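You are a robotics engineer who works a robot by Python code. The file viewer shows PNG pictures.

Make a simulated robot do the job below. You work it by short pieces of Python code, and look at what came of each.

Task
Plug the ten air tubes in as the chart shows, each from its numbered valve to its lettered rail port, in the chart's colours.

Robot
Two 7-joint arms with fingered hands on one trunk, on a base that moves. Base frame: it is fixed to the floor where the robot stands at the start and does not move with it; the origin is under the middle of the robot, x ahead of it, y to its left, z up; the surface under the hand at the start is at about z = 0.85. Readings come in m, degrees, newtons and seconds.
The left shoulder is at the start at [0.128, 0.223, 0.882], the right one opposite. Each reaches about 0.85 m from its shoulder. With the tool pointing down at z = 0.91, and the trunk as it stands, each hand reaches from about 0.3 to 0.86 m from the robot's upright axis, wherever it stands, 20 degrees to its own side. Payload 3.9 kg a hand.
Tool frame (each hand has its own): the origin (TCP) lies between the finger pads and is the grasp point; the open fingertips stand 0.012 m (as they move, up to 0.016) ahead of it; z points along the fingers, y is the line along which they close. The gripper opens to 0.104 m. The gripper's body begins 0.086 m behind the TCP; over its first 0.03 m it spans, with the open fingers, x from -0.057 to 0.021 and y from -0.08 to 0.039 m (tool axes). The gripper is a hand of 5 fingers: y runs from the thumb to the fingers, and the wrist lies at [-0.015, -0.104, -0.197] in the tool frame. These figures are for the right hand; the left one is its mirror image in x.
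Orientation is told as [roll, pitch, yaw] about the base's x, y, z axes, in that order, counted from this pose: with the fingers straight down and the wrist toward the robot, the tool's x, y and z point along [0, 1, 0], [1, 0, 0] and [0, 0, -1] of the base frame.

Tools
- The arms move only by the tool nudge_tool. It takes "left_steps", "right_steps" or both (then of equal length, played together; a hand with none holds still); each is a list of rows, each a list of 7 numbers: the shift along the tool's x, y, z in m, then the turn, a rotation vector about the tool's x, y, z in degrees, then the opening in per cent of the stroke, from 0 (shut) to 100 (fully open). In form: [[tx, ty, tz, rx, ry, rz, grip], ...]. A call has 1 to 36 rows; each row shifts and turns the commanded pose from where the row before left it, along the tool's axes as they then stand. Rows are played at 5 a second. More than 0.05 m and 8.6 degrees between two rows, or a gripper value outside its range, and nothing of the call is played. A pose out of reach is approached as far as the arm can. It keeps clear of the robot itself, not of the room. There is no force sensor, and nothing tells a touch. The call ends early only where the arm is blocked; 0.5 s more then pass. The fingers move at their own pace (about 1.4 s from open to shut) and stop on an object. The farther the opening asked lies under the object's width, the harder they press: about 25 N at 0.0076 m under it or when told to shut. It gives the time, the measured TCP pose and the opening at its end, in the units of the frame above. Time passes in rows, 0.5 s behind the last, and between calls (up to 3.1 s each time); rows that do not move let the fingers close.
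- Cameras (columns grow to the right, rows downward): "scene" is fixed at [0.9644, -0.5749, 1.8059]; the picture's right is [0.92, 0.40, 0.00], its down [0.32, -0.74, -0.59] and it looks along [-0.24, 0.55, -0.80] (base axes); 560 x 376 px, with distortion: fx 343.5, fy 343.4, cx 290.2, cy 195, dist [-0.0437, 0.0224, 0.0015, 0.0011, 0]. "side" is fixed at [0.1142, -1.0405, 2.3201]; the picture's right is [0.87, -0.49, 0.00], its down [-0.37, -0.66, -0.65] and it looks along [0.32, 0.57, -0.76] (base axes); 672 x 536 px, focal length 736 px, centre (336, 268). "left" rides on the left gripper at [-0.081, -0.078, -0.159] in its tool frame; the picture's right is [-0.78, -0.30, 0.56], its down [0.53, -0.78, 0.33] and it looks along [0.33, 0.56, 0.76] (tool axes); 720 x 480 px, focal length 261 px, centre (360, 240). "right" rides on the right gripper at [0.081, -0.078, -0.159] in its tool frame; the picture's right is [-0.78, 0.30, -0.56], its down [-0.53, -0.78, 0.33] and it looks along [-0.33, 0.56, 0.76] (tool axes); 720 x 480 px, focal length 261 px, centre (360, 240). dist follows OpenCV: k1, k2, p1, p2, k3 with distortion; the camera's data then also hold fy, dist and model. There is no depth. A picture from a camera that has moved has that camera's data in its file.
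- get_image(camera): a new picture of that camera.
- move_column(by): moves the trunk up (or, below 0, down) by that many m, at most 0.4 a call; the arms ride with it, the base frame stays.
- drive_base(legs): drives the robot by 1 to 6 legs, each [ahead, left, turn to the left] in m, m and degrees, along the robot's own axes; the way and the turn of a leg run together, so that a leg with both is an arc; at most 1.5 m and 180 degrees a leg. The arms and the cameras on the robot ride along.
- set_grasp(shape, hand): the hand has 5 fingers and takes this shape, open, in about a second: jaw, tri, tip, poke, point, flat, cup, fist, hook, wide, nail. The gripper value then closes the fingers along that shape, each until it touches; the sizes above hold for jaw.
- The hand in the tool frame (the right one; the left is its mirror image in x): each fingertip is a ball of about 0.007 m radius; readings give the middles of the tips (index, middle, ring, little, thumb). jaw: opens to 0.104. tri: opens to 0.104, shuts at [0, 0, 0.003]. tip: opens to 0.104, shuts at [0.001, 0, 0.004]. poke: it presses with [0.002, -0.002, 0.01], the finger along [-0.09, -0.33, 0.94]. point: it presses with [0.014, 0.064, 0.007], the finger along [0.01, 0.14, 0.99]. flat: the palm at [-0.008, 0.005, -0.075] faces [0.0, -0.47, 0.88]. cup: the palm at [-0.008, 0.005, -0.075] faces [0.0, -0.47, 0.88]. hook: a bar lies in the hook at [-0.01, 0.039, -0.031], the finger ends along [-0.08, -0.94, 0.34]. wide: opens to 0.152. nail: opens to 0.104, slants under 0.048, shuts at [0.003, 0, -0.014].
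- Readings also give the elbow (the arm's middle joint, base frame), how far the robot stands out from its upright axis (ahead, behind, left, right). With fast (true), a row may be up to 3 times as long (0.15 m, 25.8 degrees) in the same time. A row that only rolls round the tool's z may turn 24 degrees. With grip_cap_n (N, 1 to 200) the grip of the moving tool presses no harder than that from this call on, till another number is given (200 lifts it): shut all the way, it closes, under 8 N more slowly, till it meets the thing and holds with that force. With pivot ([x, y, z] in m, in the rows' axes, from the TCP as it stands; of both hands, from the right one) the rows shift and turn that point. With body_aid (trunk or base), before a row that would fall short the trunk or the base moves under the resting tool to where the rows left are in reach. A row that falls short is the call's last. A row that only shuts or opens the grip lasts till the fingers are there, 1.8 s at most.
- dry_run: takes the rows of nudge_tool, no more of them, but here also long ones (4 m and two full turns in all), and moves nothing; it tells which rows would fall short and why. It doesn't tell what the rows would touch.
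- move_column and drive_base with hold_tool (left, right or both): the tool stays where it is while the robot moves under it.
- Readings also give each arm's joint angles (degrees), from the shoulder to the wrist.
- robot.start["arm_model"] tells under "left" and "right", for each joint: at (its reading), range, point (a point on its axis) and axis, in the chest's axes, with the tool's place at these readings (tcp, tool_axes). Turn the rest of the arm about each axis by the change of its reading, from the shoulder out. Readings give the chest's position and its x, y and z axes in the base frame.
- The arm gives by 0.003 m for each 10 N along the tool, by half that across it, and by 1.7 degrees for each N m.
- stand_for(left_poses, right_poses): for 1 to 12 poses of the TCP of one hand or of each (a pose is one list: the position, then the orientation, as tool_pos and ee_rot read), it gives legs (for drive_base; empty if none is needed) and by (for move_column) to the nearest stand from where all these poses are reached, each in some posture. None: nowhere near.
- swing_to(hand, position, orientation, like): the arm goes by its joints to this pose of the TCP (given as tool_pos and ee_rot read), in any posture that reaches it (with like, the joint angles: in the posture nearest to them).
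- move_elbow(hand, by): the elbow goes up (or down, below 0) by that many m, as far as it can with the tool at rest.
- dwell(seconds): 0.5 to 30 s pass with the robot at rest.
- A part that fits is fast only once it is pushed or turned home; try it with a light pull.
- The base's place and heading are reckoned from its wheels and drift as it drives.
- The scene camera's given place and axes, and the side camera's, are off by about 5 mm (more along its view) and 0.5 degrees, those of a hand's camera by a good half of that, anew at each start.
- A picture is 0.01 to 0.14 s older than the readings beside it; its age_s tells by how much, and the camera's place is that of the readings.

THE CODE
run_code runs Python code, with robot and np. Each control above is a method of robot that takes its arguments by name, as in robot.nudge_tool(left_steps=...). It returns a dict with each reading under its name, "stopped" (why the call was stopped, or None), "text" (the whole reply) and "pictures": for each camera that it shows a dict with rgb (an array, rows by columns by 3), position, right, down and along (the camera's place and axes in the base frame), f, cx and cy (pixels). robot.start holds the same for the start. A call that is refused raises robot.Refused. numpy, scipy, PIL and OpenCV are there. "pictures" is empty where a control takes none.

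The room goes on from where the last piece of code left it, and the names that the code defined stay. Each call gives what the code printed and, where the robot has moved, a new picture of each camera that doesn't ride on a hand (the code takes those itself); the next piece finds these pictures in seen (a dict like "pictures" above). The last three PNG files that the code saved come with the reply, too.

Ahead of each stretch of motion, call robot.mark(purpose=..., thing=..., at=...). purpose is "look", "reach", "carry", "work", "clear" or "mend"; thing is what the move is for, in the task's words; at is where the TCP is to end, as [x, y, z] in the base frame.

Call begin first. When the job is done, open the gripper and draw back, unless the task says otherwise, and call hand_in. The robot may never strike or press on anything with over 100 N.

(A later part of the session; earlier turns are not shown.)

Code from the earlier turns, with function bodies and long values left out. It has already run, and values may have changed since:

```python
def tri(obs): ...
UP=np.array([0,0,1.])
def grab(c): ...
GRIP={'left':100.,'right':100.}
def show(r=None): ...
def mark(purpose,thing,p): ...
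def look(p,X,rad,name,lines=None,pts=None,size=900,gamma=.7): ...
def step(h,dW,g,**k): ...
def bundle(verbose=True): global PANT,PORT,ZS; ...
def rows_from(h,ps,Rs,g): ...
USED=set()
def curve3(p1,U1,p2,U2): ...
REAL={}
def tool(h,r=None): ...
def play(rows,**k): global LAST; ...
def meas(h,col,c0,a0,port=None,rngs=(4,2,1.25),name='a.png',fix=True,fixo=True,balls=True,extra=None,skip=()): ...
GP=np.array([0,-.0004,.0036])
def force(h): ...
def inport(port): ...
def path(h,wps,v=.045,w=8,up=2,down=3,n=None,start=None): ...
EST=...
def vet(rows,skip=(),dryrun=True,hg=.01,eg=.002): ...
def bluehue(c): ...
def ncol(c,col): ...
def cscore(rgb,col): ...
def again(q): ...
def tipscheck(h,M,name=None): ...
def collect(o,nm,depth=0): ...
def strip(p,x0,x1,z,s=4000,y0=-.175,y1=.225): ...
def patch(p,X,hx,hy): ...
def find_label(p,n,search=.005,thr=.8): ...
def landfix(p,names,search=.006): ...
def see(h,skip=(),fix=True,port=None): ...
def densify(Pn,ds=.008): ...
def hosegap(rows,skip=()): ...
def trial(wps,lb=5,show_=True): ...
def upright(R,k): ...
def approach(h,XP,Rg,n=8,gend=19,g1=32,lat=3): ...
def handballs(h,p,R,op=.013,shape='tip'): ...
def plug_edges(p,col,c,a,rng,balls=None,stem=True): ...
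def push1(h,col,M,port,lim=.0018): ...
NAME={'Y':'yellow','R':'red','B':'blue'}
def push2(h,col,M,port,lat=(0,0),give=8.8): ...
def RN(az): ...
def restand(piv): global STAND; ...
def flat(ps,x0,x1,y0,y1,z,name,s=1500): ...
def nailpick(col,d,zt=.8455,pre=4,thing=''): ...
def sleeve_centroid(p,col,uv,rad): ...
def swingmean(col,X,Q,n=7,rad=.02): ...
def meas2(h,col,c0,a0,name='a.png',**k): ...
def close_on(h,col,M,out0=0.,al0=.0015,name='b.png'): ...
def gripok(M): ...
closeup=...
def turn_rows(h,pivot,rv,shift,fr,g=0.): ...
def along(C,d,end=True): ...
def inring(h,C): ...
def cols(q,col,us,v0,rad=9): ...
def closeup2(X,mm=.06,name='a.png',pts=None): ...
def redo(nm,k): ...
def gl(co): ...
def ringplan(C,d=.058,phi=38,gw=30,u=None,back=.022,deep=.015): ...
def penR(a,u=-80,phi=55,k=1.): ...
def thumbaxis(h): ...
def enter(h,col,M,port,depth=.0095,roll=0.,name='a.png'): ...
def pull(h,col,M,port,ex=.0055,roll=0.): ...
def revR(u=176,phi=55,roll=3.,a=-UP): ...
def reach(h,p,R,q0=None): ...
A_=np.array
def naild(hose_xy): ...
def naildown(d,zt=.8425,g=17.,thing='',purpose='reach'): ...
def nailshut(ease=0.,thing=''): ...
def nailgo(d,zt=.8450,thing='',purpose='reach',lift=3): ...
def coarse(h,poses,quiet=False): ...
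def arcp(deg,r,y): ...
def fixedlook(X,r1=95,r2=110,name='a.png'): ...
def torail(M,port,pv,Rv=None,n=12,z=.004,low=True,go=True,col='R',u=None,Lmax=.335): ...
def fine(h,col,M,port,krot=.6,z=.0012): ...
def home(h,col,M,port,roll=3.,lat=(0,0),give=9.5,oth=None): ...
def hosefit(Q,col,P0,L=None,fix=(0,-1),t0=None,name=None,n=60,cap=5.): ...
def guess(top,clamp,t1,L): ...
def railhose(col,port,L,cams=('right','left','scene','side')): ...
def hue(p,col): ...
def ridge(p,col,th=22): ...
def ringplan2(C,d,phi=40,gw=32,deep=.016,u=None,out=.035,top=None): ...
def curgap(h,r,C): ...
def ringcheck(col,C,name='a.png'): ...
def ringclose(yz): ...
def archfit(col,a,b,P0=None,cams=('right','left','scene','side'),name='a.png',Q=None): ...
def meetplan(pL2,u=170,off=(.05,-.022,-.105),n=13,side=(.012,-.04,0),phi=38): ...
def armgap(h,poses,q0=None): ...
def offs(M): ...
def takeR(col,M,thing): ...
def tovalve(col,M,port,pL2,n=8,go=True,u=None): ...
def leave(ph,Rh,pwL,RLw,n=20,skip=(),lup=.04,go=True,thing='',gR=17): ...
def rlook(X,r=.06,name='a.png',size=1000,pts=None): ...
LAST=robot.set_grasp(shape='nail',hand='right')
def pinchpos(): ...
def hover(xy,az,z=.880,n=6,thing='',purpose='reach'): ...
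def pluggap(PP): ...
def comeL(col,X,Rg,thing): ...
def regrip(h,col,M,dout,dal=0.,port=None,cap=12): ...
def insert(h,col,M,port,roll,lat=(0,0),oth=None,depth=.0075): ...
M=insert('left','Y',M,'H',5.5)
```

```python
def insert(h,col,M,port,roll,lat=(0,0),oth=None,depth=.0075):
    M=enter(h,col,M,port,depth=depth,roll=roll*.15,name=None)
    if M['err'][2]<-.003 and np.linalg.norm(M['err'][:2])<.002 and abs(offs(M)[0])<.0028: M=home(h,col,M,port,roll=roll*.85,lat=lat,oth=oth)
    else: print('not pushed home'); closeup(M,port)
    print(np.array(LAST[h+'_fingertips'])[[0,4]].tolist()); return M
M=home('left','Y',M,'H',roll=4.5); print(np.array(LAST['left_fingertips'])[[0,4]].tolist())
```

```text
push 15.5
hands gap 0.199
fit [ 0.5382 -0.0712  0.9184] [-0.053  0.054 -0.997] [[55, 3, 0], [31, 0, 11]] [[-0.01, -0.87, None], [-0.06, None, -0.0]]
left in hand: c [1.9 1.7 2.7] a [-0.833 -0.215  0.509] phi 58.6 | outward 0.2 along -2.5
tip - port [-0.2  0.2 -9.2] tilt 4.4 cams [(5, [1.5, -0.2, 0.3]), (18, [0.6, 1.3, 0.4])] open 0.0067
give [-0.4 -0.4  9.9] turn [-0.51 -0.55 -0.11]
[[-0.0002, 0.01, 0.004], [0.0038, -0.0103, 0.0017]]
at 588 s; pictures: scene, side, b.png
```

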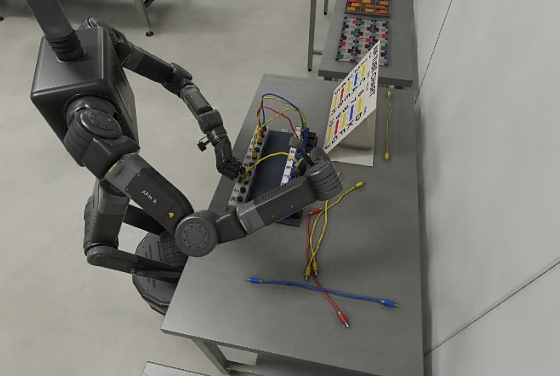

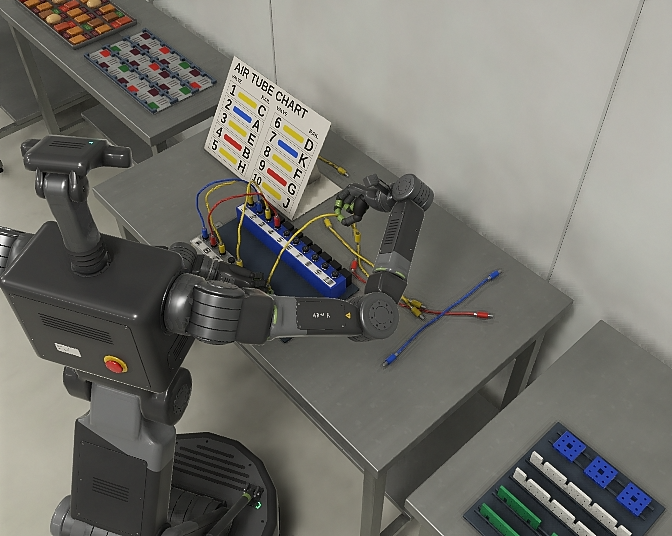

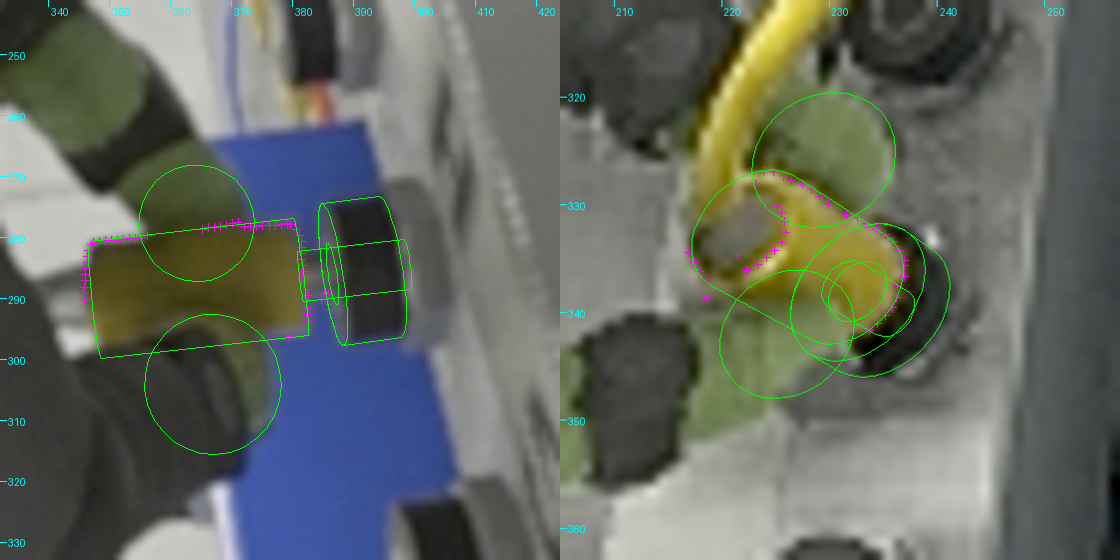

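```python
def recheck(h,col,M,port,name='b.png'):
    M=meas(h,col,(M['c']+PORT[port]+UP*.013)/2,M['a'],port=port,fix=False,fixo=False,extra=inport(port),name=name,rngs=(6,3,2,1.25)); M['give']=force(h); return M
M=recheck('left','Y',M,'H')
```

```text
fit [ 0.5381 -0.0711  0.9183] [-0.052  0.061 -0.997] [[54, 2, 0], [30, 0, 11]] [[-0.03, -0.7, None], [-0.1, None, 0.01]]
left in hand: c [1.9 1.6 2.7] a [-0.832 -0.222  0.508] phi 58.6 | outward 0.2 along -2.5
tip - port [-0.2  0.5 -9.2] tilt 4.6 cams [(5, [1.4, -0.1, 0.3]), (18, [0.6, 1.3, 0.4])] open 0.0067
give [-0.4 -0.4  9.9] turn [-0.51 -0.55 -0.11]
at 588 s; pictures: b.png
```

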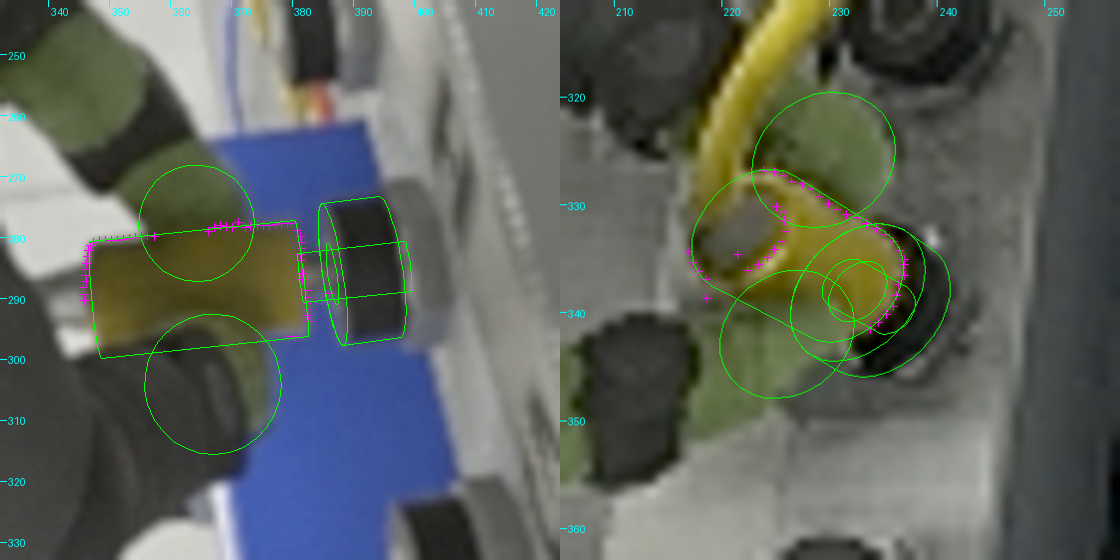

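```python
def onward(h,col,M,port,dz=.002,roll=1.5,k=1.35):
    pa,Ra=tool(h); off=(M['c']-PORT[port])[:2]; off2=M['a'][:2]*-.018; lat=-(off+off2)/2*k; print('lat',(lat*1e3).round(1))
    play({h:turn_rows(h,pa+Ra@GP,thumbaxis(h)*roll,(lat[0],lat[1],-dz),[.4,.4,.2,0])}); M=recheck(h,col,M,port); print(np.array(LAST[h+'_fingertips'])[[0,4]].tolist()); return M
M=onward('left','Y',M,'H',k=1.5)
```

```text
lat [-1.6  1.6]
fit [ 0.5374 -0.0703  0.9141] [-0.044  0.053 -0.998] [[53, 0, 0], [28, 0, 10]] [[-0.01, None, None], [-0.1, None, 0.2]]
left in hand: c [1.3 1.3 2.6] a [-0.824 -0.239  0.514] phi 58.0 | outward -0.2 along -2.0
tip - port [ -0.7   1.1 -13.4] tilt 3.9 cams [(4, [0.2, -1.6, 1.4]), (18, [1.3, 0.3, 1.7])] open 0.0066
give [ 0.9 -1.6  8.1] turn [-0.46 -0.56  0.14]
[[-0.0002, 0.01, 0.004], [0.0038, -0.0103, 0.0017]]
at 589 s; pictures: scene, side, b.png
```

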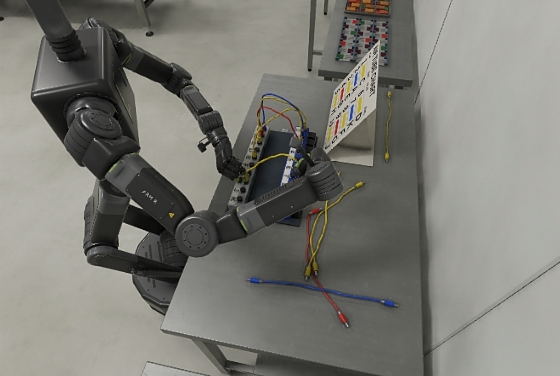

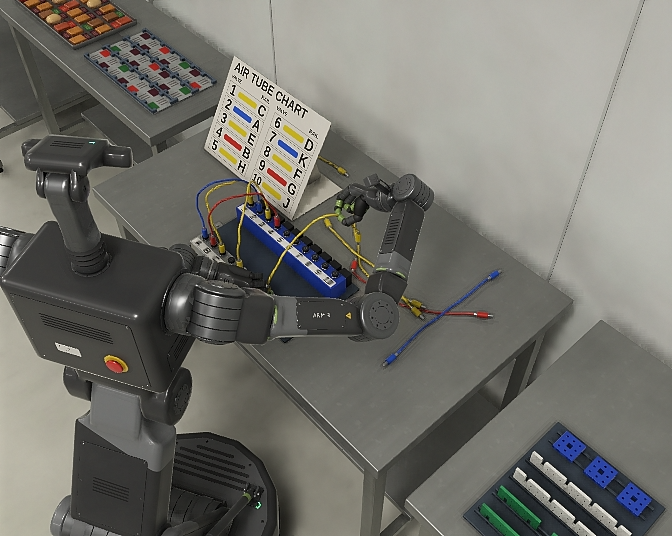

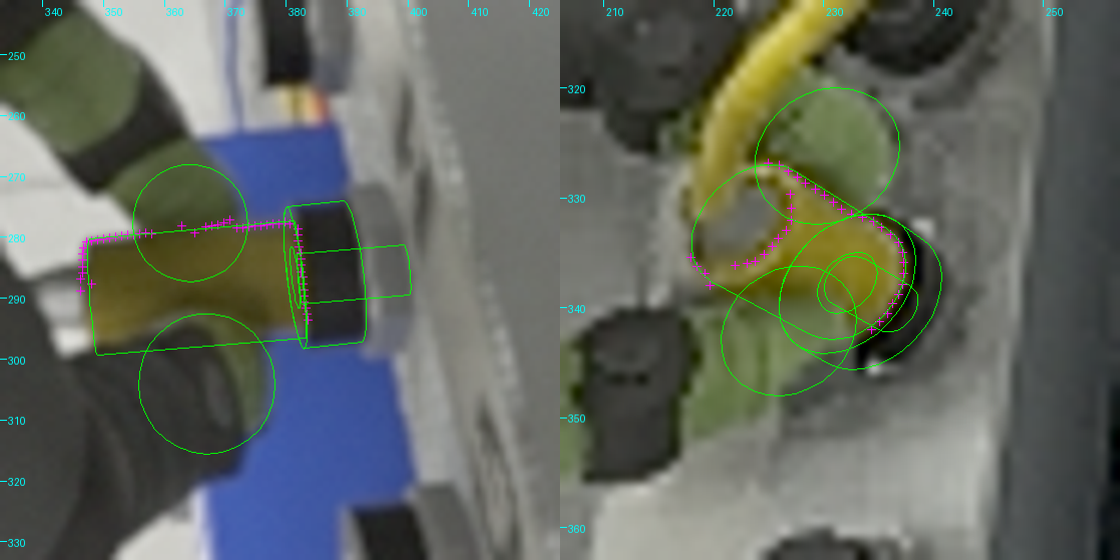

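```python
M=pull('left','Y',M,'H',roll=-6.); USED.add('H')
C=railhose('Y','H',.272,cams=('right','scene','side')); print(C[::8].round(3))
def ringgo(col,C,d,port,plan=1,go=True,**k):
    h='left'; EST[h]=None; see(h,fix=True); W,pe,Rr,Xh=(ringplan(C,d,deep=.017,**k)+(None,)) if plan==1 else ringplan2(C,d,**k)
    g0=GRIP[h]; GRIP[h]=19; r=([[0,0,0,0,0,0,19.]] if g0<19 else [])+rows_from(h,*path(h,W,v=.037,w=7,up=3,down=3)); GRIP[h]=g0; rows={h:r}
    ok=vet(rows,skip=(port,),eg=-.0015); hg=hosegap({h:r}); cg=curgap(h,r,C); print(cg)
    if go and ok and hg>.0 and min(cg)>.002:
        mark('reach',f'{NAME[col]} tube, hose for the hand-over',pe); play(rows); return ringcheck(col,C,'b.png')
ringgo('Y',C,.052,'H',go=False)
```

```text
fit [ 0.537  -0.0692  0.9143] [-0.012 -0.038 -0.999] [[59, 0, 0], [32, 0, 9]] [[-0.08, None, None], [-0.03, None, 0.18]]
left in hand: c [-2.   1.   3.8] a [-0.818 -0.049  0.573] phi 55.0 | outward -1.0 along 1.6
tip - port [ -0.3  -0.2 -13.3] tilt 2.3 cams [(5, [0.7, -1.0, -1.2]), (22, [2.3, 0.0, 1.0])] open 0.0063
give [ 1.4 -0.3 -1.8] turn [-0.47  0.31  0.09]
length 0.268 seen [59, 58, 54]
[[ 0.537 -0.07   0.934]
 [ 0.555 -0.068  0.962]
 [ 0.582 -0.069  0.988]
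 [ 0.602 -0.075  1.018]
 [ 0.622 -0.088  1.045]
 [ 0.649 -0.094  1.07 ]
 [ 0.681 -0.098  1.086]
 [ 0.712 -0.114  1.084]]
ring at [ 0.679 -0.098  1.085] tangent [ 0.94 -0.26  0.22] az -15
12 rows; hands gap 0.014 at 11 env {'left': (0.008, 0)}
  left margin 13.0 joint 2 jump 11.0 min|q6| 31.0 err 0.0002 end [74, -10, -68, 61, 91, -59, -88] row max 0.033 3.7
  hoses {'left': (0.069, 4, '3')}
[0.017, 0.018, 0.008, 0.01, 0.017, 0.017, 0.018, 0.016, 0.015, 0.011, 0.014, 0.01]
at 590 s; pictures: scene, side, c.png, a.png
```

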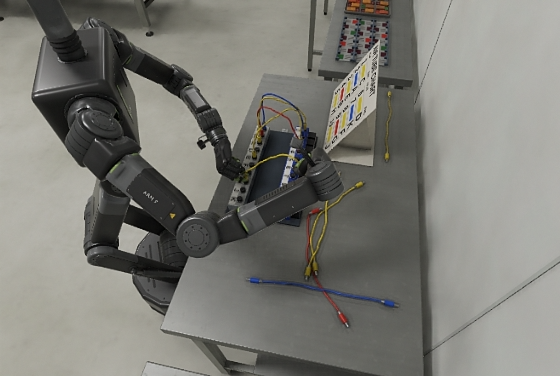

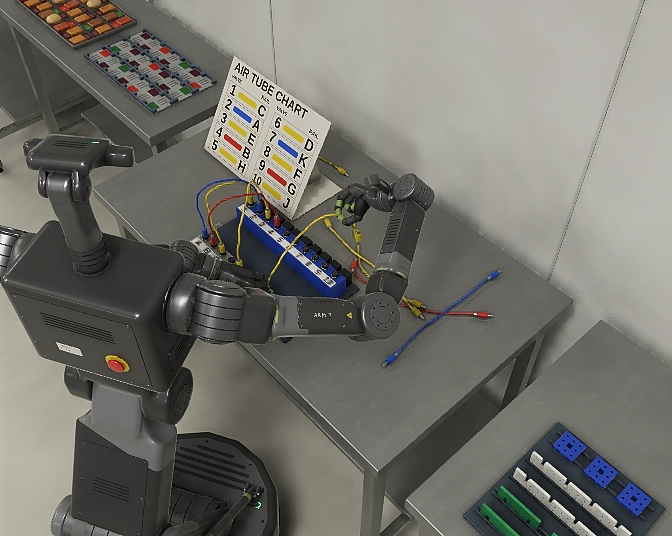

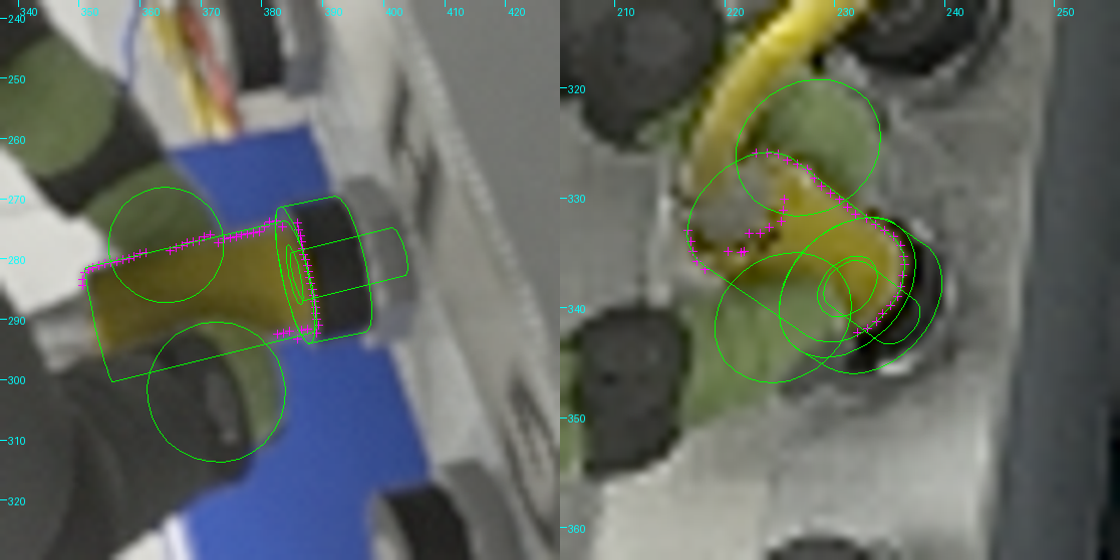

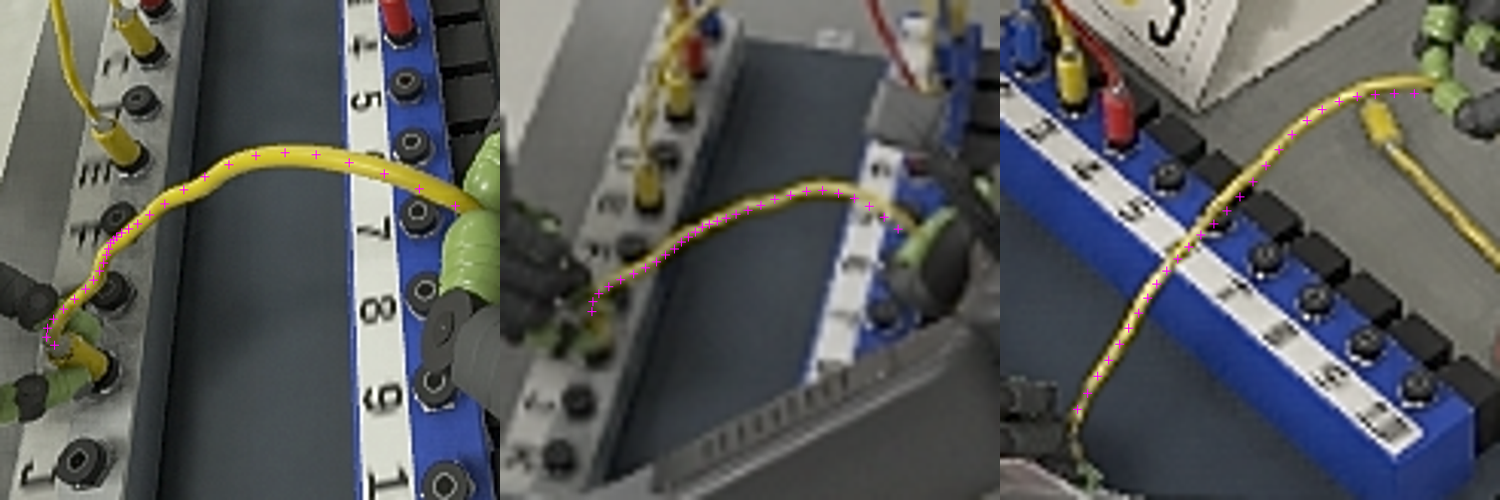

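```python
yz=ringgo('Y',C,.058,'H')
if yz is not None and abs(yz[0])<.008 and -.02<yz[1]<-.003: Q=ringclose(yz)
```

```text
ring at [ 0.673 -0.096  1.084] tangent [ 0.93 -0.18  0.32] az -11
11 rows; hands gap 0.019 at 10 env {'left': (0.008, 0)}
  left margin 15.0 joint 2 jump 11.0 min|q6| 30.0 err 0.0002 end [72, -8, -68, 67, 85, -57, -80] row max 0.037 4.1
  hoses {'left': (0.071, 4, '3')}
[0.017, 0.017, 0.007, 0.011, 0.017, 0.018, 0.018, 0.015, 0.012, 0.013, 0.01]
hose at y,z [-6.   2.4] shift -6 16 err 2.95
at 594 s; pictures: scene, side, b.png
```

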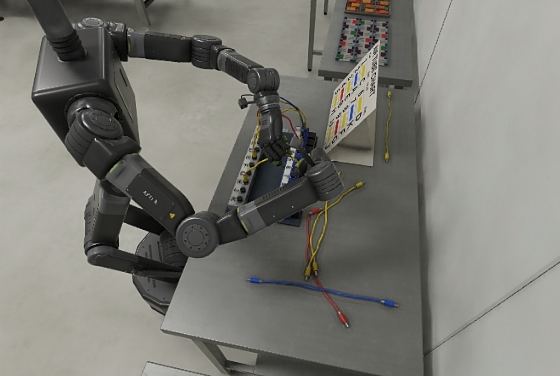

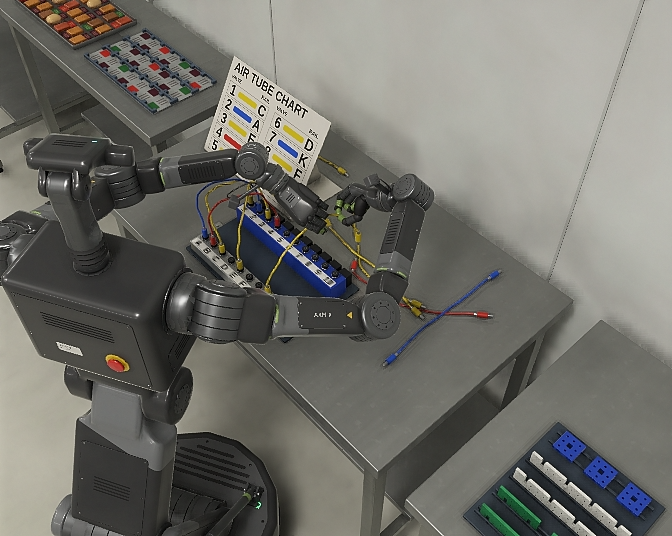

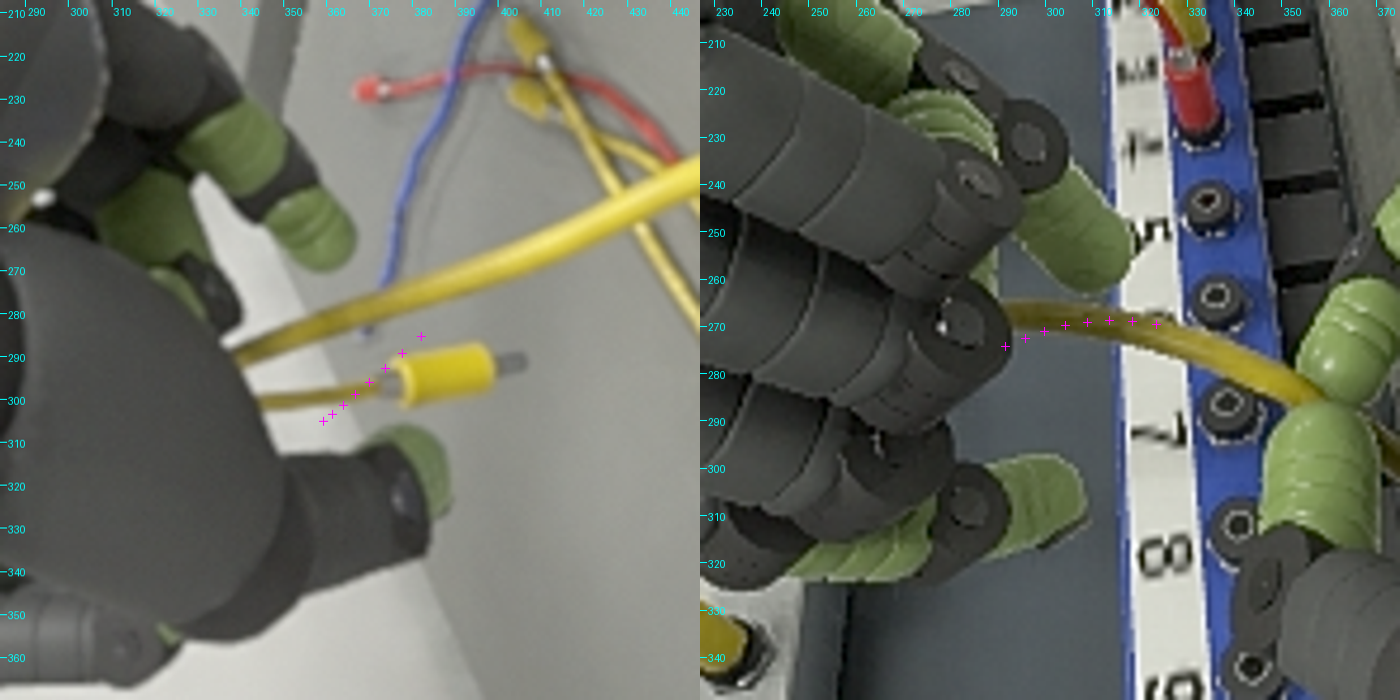

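```python
import inspect
Q=closeup2(tool('left')[0],mm=.05)
U1=cols(Q[0],'Y',[339,350,360,380,400],[290,286,282,276,270]); U2=cols(Q[1],'Y',[280,295,308,320,335],[265,267,268,270,272])
print(U1,U2)
p,R=REAL['left']
for X,e in curve3(Q[0],U1,Q[1],U2): print((((X-p)@R)*1e3).round(1),round(e,2))
print(GRIP,LAST['left_fingertips'])
```

```text
[[339.5    290.3063]
 [350.5    285.9716]
 [360.5    282.2029]
 [380.5    275.456 ]
 [400.5    268.8525]] [[280.5    263.1667]
 [295.5    267.3372]
 [308.5    268.4986]
 [320.5    270.8425]
 [335.5    275.5184]]
[ 14.5   3.8 -11.2] 0.14
[  1.1  -1.4 -17.7] 0.08
[ -6.5  -2.6 -16.8] 3.6
[-20.1  -4.2 -13. ] 10.78
[-33.2  -5.8  -9.4] 17.0
{'left': 30.0, 'right': 0.0} [[0.0002, 0.0222, 0.0043], [0.0091, -0.0037, -0.0464], [0.0255, -0.0075, -0.0559], [0.0358, -0.0085, -0.0619], [-0.0002, -0.0236, 0.0027]]
at 594 s; pictures: a.png
```

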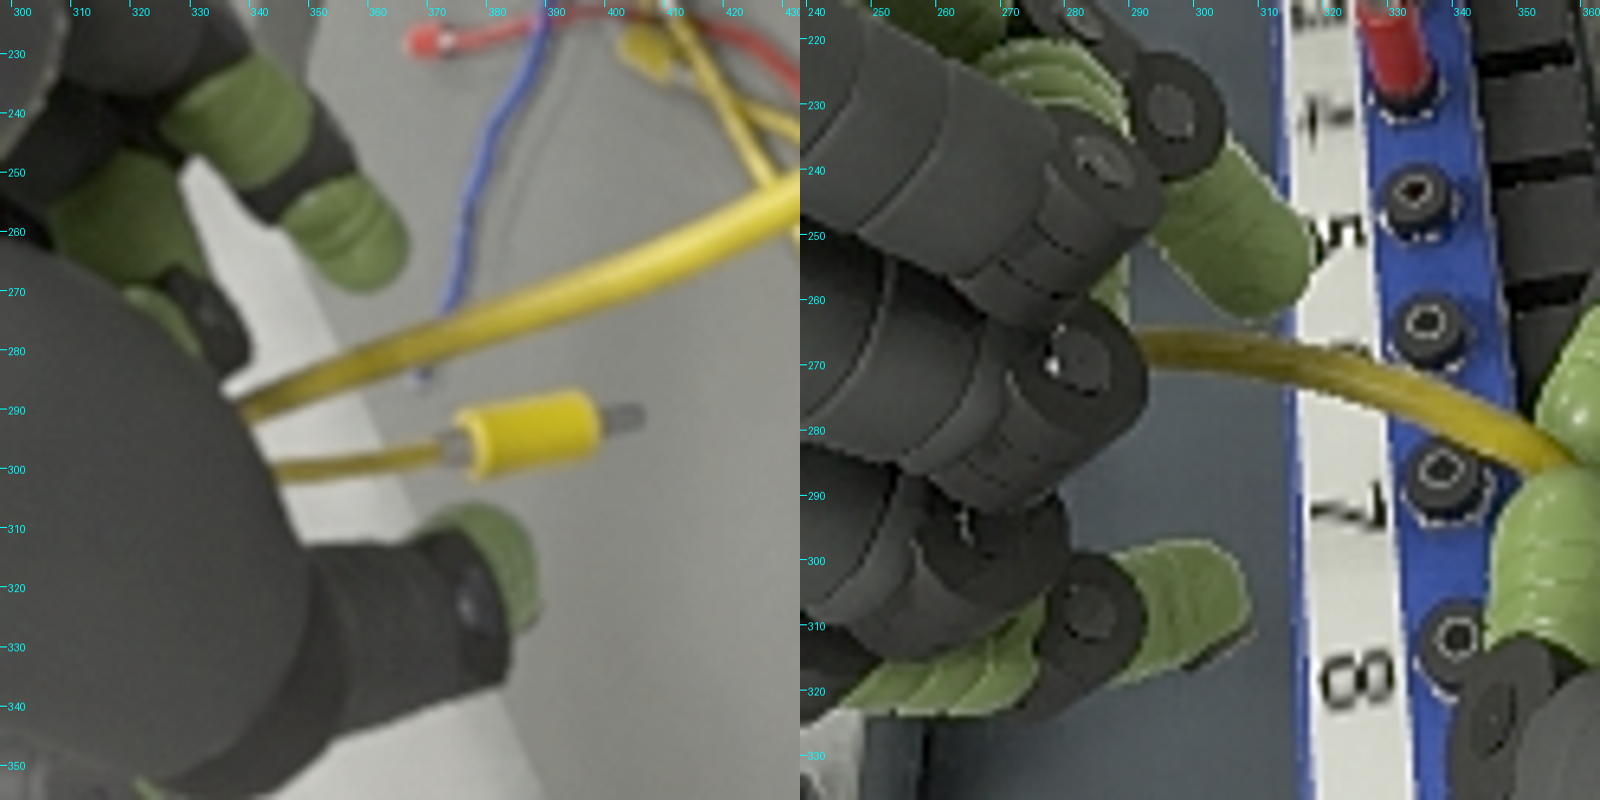

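```python
Q=ringclose(np.array([0.,-.012]))
```

```text
0.0 [[-0.0022, 0.0048, 0.0035], [0.0005, -0.0048, 0.0027]]
at 597 s; pictures: scene, side, a.png
```

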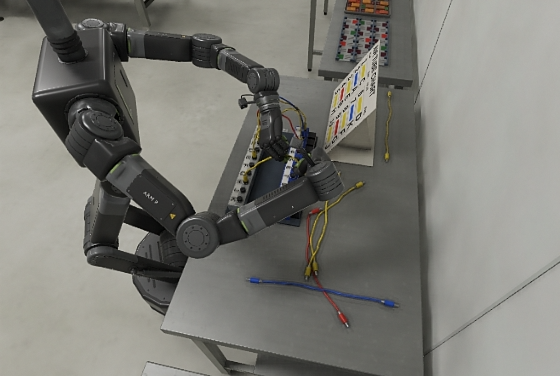

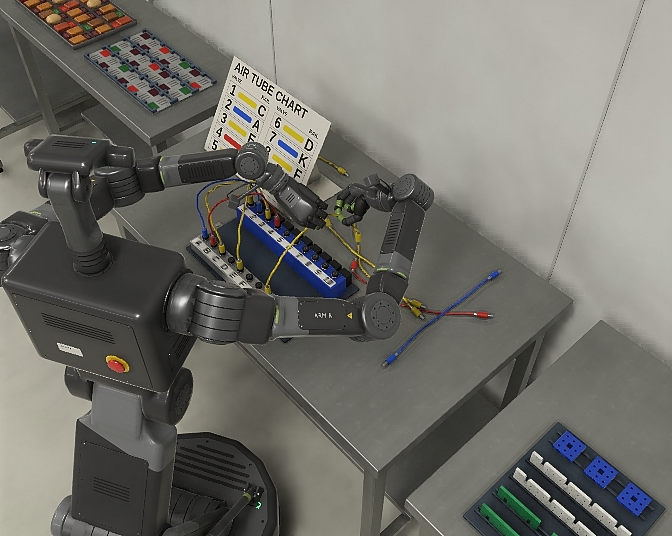

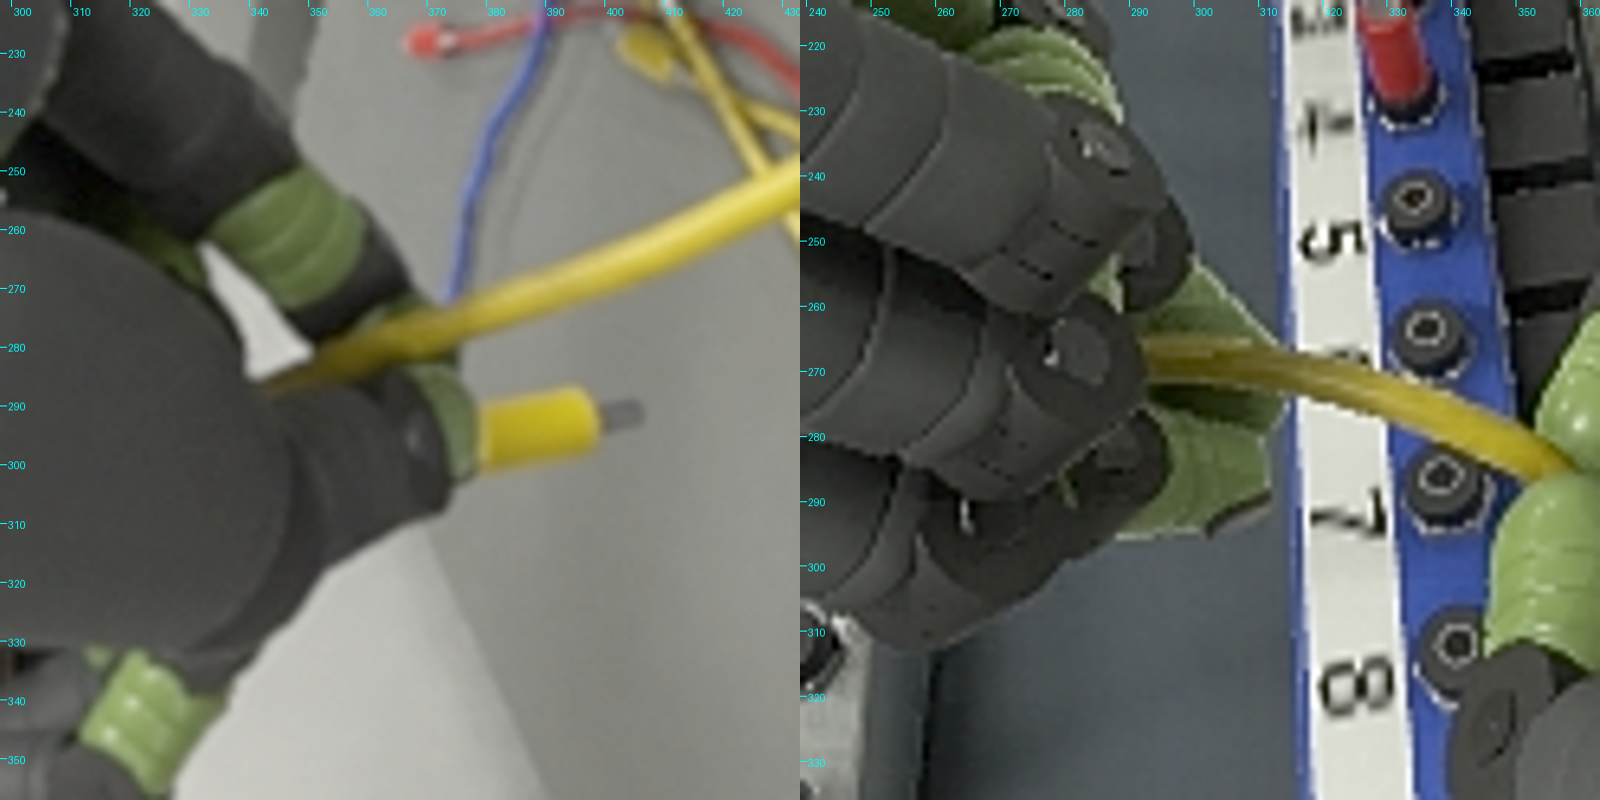

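```python
mark('clear','yellow tube, hose handed to the left hand',tool('right')[0])
LAST=robot.set_grasp(shape='tip',hand='right'); GRIP['right']=100; EST['right']=None
show()
pL2=PORT['5']+A_([-.040,-.022,.150])
rows,XP,pw=meetplan(pL2,off=(.055,-.022,-.105))
print(vet(rows),hosegap(rows),XP,pw)
Q=closeup2(tool('left')[0]+A_([.03,0,-.04]),mm=.13)
```

```text
left: p [ 0.6807 -0.1003  1.0724] open 0.0 q [77.3, -6.1, -75.6, 68.3, 92.3, -52.2, -78.4] elbow [0.356 0.211 1.195]
right: p [ 0.7214 -0.1191  1.0735] open 0.0915 q [47.2, 48.3, -22.2, 72.9, 103.2, -90.1, -9.7] elbow [ 0.545 -0.413  1.125]
t 597.9 stopped None chest z 1.2628
13 rows; hands gap 0.041 at 0 env {'left': (0.12, 8), 'right': (0.069, 12)}
  left margin 17.0 joint 2 jump 4.0 min|q6| 52.0 err 0.0001 end [75, 11, -72, 79, 97, -56, -85] row max 0.026 0.3
  right margin 25.0 joint 6 jump 12.0 min|q6| 40.0 err 0.0001 end [14, 49, -17, 108, 56, -40, 62] row max 0.02 7.0
  hoses {'left': (0.034, 8, '3'), 'right': (0.121, 12, '4')}
True 0.034 [ 0.7071 -0.      0.9693] [ 0.7159 -0.0472  1.0029]
at 599 s; pictures: scene, side, a.png
```

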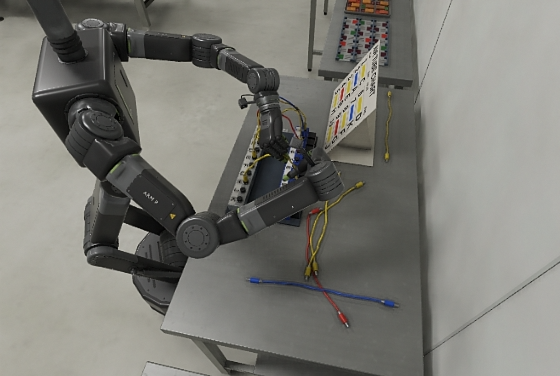

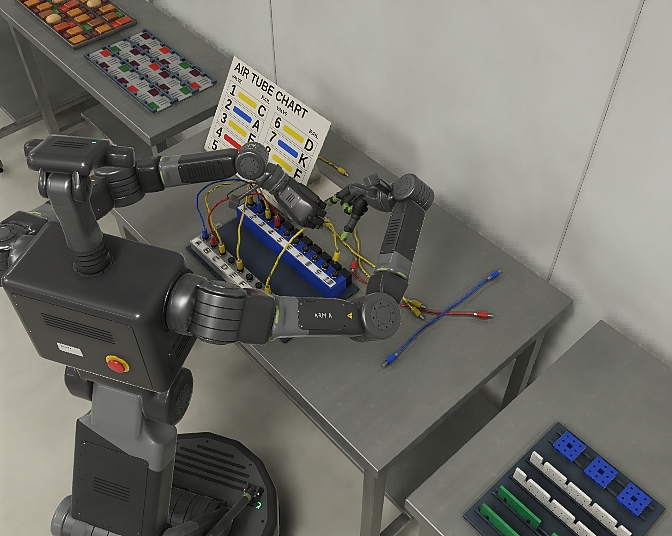

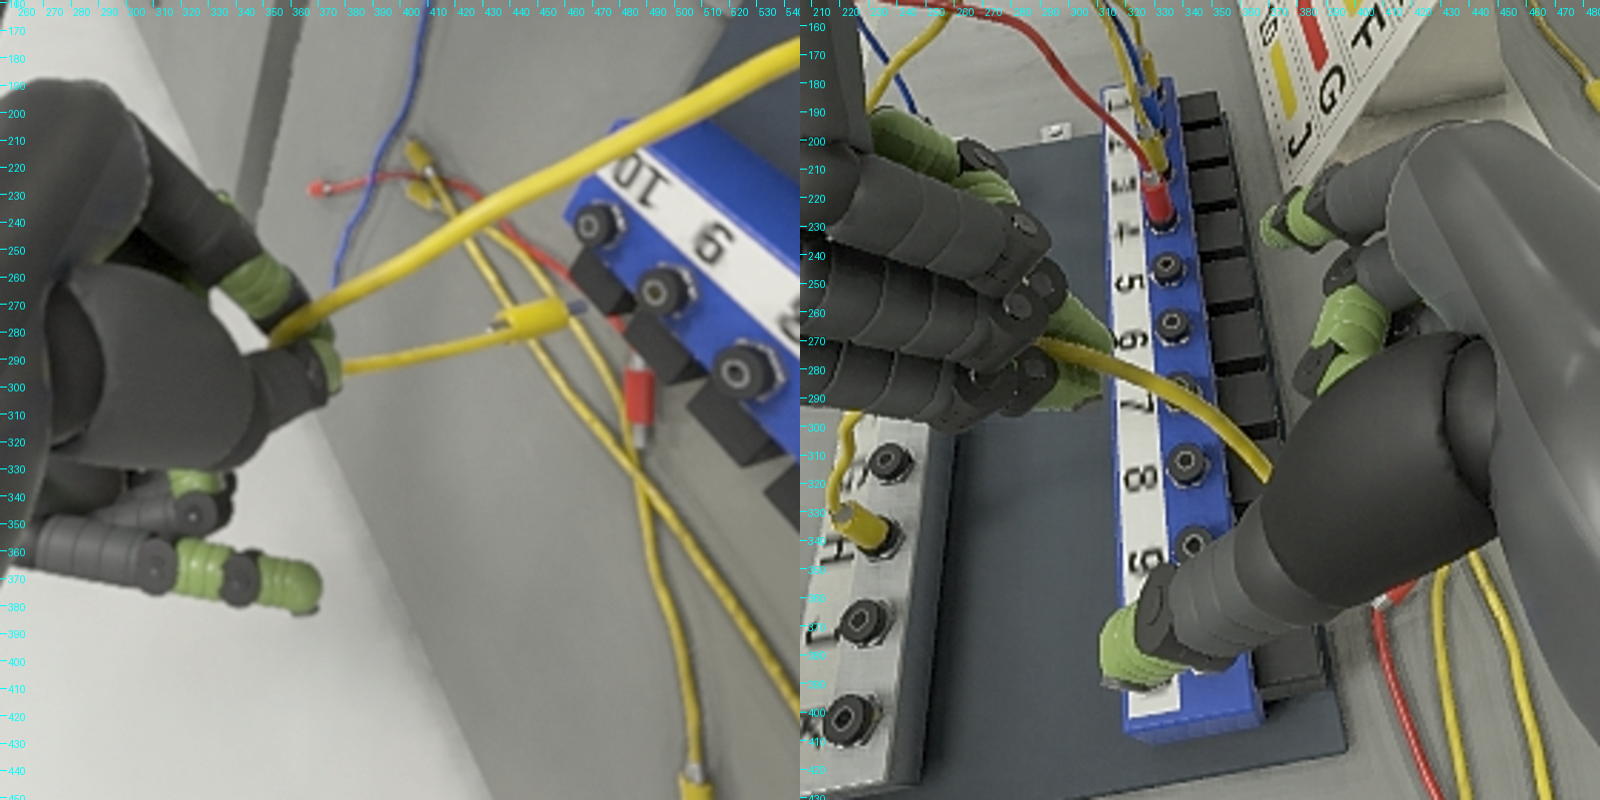

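```python
qs=grab('side'); qc=grab('scene')
X,res=tri([(Q[0],A_([446,274.])),(qs,A_([337,258.]))]); print(X,res,X-tool('left')[0])
X,r=swingmean('Y',X,[Q[0],qs],rad=.02); print(X-tool('left')[0])
look(qs,X,40,'b.png',size=700)
```

```text
[ 0.7184 -0.1283  0.9552] [ 0.7244 -0.855   1.2169 -2.3209] [ 0.0368 -0.0306 -0.1177]
rest [ 0.7376 -0.1194  0.955 ] res [-0.9  1.  -1.3  2.8] swing mm [[1.1, 4.4], [1.2, 1.1]] [7, 7]
[ 0.056  -0.0217 -0.118 ]
at 605 s; pictures: b.png
```

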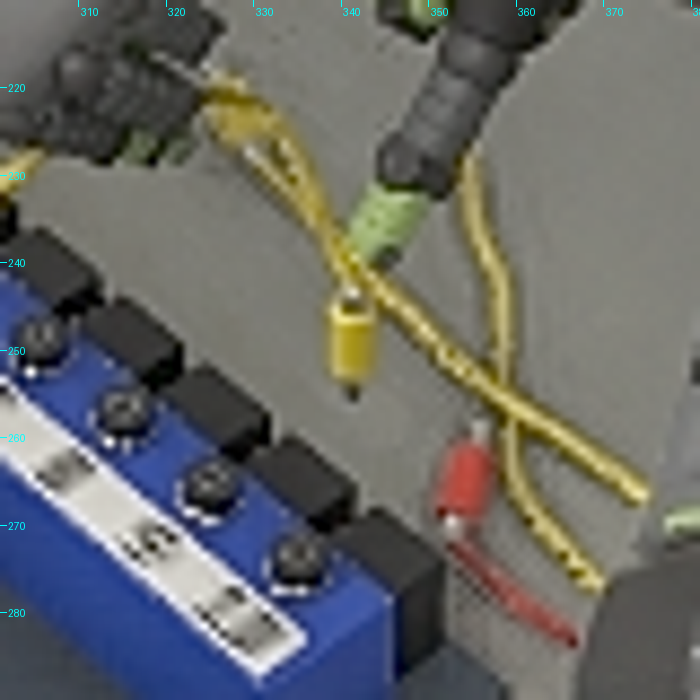

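```python
pL2=PORT['5']+A_([-.042,-.022,.159])
rows,XP,pw=meetplan(pL2,off=(.056,-.022,-.116))
if vet(rows) and hosegap(rows)>.01:
    mark('carry','yellow tube, free plug toward valve 5',pL2); play(rows,grip_cap_n=8); EST['left']=EST['right']=None; show()
Q=closeup2(XP,mm=.08)
```

```text
13 rows; hands gap 0.041 at 0 env {'left': (0.129, 8), 'right': (0.067, 12)}
  left margin 17.0 joint 2 jump 4.0 min|q6| 52.0 err 0.0001 end [76, 12, -71, 80, 98, -57, -84] row max 0.026 0.3
  right margin 25.0 joint 6 jump 12.0 min|q6| 40.0 err 0.0001 end [13, 49, -16, 108, 56, -40, 62] row max 0.02 7.0
  hoses {'left': (0.039, 8, '3'), 'right': (0.12, 12, '4')}
left: p [0.649  0.02   1.0814] open 0.0 q [78.7, 12.7, -76.5, 80.7, 101.4, -52.9, -83.8] elbow [0.302 0.305 1.206]
right: p [ 0.7133 -0.0476  1.0025] open 0.0438 q [12.6, 48.4, -15.7, 107.9, 56.2, -39.3, 61.8] elbow [ 0.454 -0.467  1.054]
t 609.0 stopped None chest z 1.2632
at 610 s; pictures: scene, side, a.png
```

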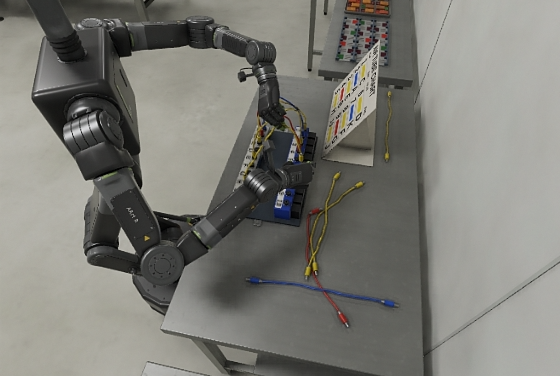

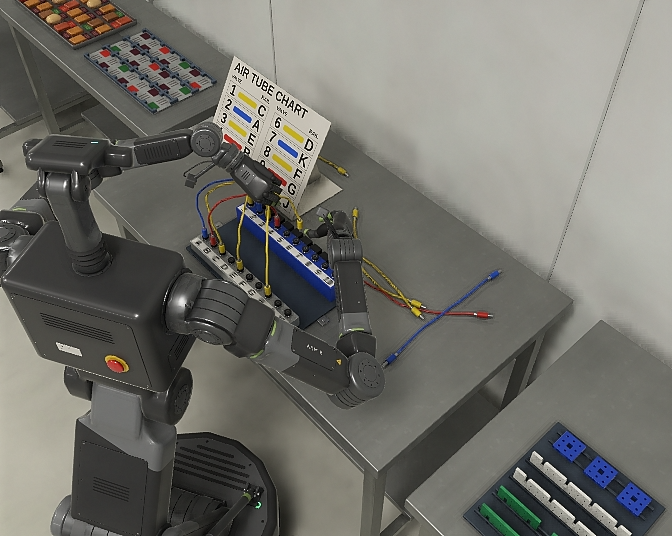

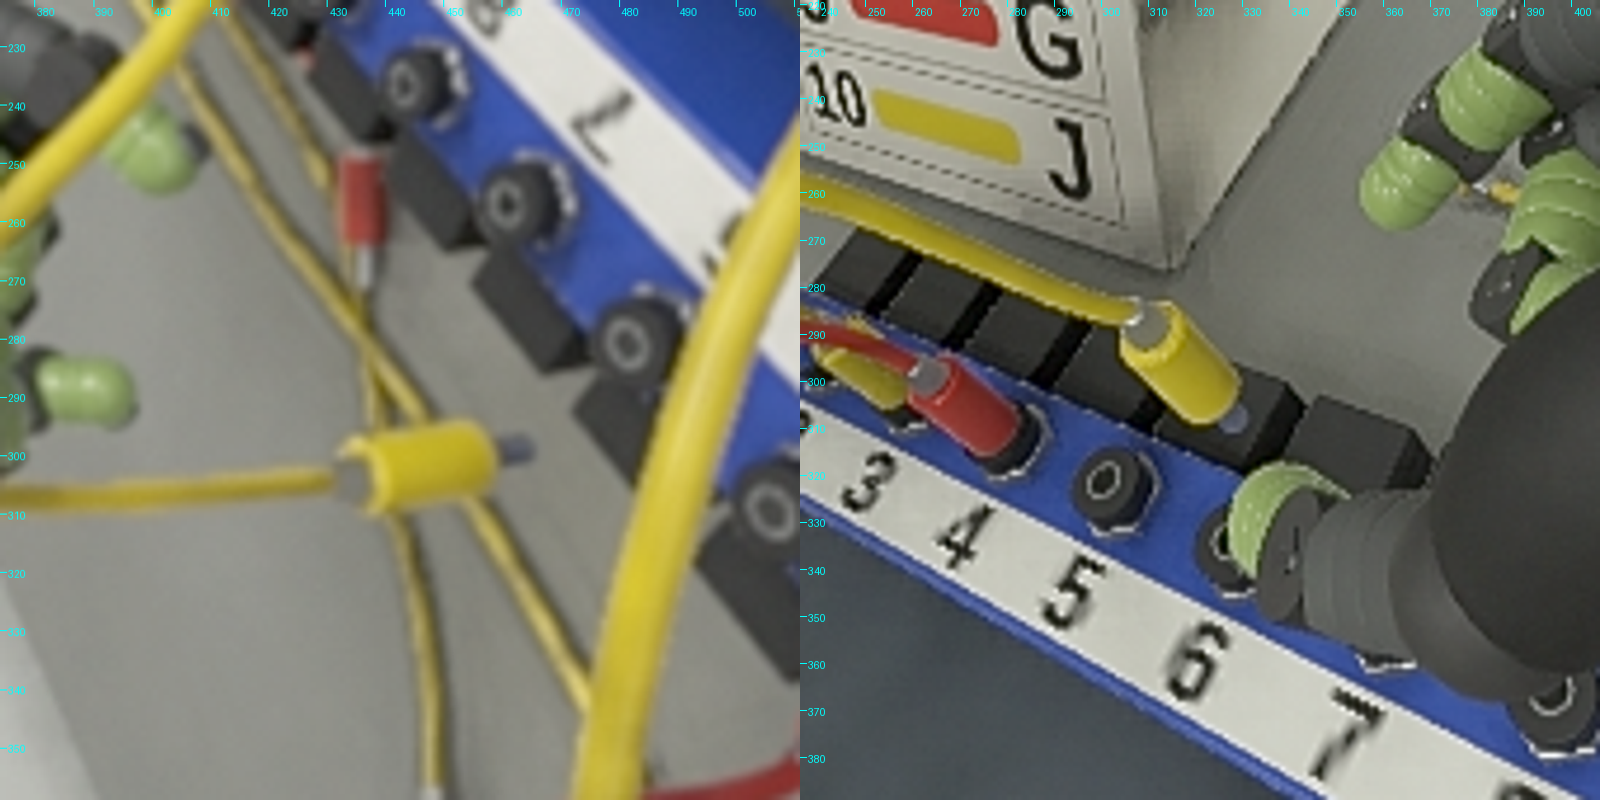

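```python
Q=[see('left',fix=True),see('right',fix=True)]
X,res=tri([(Q[0],A_([446,302.])),(Q[1],A_([317,297.]))]); print(X,res)
X,r=swingmean('Y',X,Q,rad=.017)
M=meas('right','Y',X,-UP,rngs=(6,3,2,1.25),name='a.png')
```

```text
[0.7119 0.0097 0.9658] [ 0.5464 -0.9228 -0.1727 -0.8987]
rest [0.7104 0.0082 0.9653] res [ 0.3 -0.5 -0.1 -0.5] swing mm [[0.0, 0.1], [0.1, 0.0]] [7, 7]
fit [0.7113 0.0094 0.9679] [ 0.009  0.005 -1.   ] [[65, 15, 14], [40, 21, 10]] [[0.07, 0.1, -0.17], [-0.02, -0.2, -0.38]]
right in hand: c [ 3.5  6.9 65.3] a [-0.823  0.012  0.568] phi 55.4 | outward 52.7 along 32.3
cams [(12, [2.7, -0.1, 0.7]), (20, [-0.3, -0.6, 0.5])] open 0.0438
at 610 s; pictures: a.png
```

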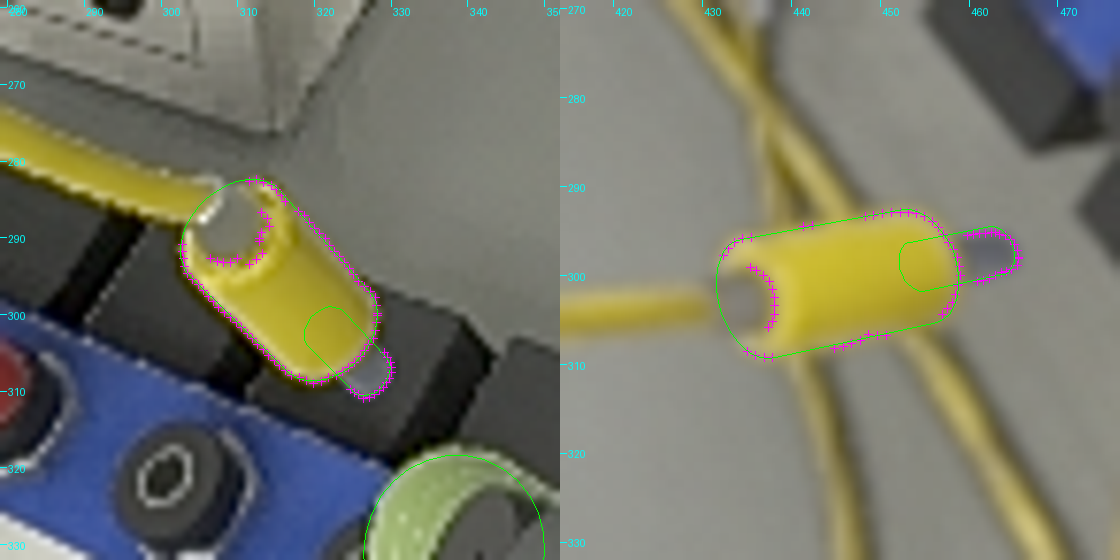

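```python
M=takeR('Y',M,'yellow tube, plug for valve 5')
```

```text
7 rows; hands gap 0.059 at 4 env {'right': (0.037, 4)}
  right margin 36.0 joint 4 jump 4.0 min|q6| 39.0 err 0.0002 end [17, 38, -21, 102, 46, -40, 63] row max 0.022 0.3
  hoses {'right': (0.065, 6, '4')}
fit [0.7121 0.0074 0.9677] [-0.027 -0.102 -0.994] [[45, 0, 15], [11, 10, 6]] [[0.04, None, -0.05], [0.06, -0.18, 0.61]]
right in hand: c [-2.3  0.3  3.5] a [-0.869 -0.054  0.492] phi 60.5 | outward -1.2 along 1.9
cams [(11, [3.1, -0.3, 1.4]), (20, [-0.2, -0.6, 0.6])] open 0.0191
shift [ 0.2 -1.1 -0.8]
fit [0.7118 0.007  0.9689] [ 0.014 -0.003 -1.   ] [[39, 0, 17], [31, 21, 9]] [[-0.04, None, 0.02], [-0.04, -0.18, -0.16]]
right in hand: c [-0.3  0.5  3.1] a [-0.822  0.001  0.569] phi 55.3 | outward -0.5 along -0.0
cams [(12, [1.8, -0.2, 1.8]), (20, [-0.2, -0.6, 0.6])] open 0.0094
plug moved [-0.3 -0.4  1.1]
True
at 615 s; pictures: scene, side, a.png, b.png
```

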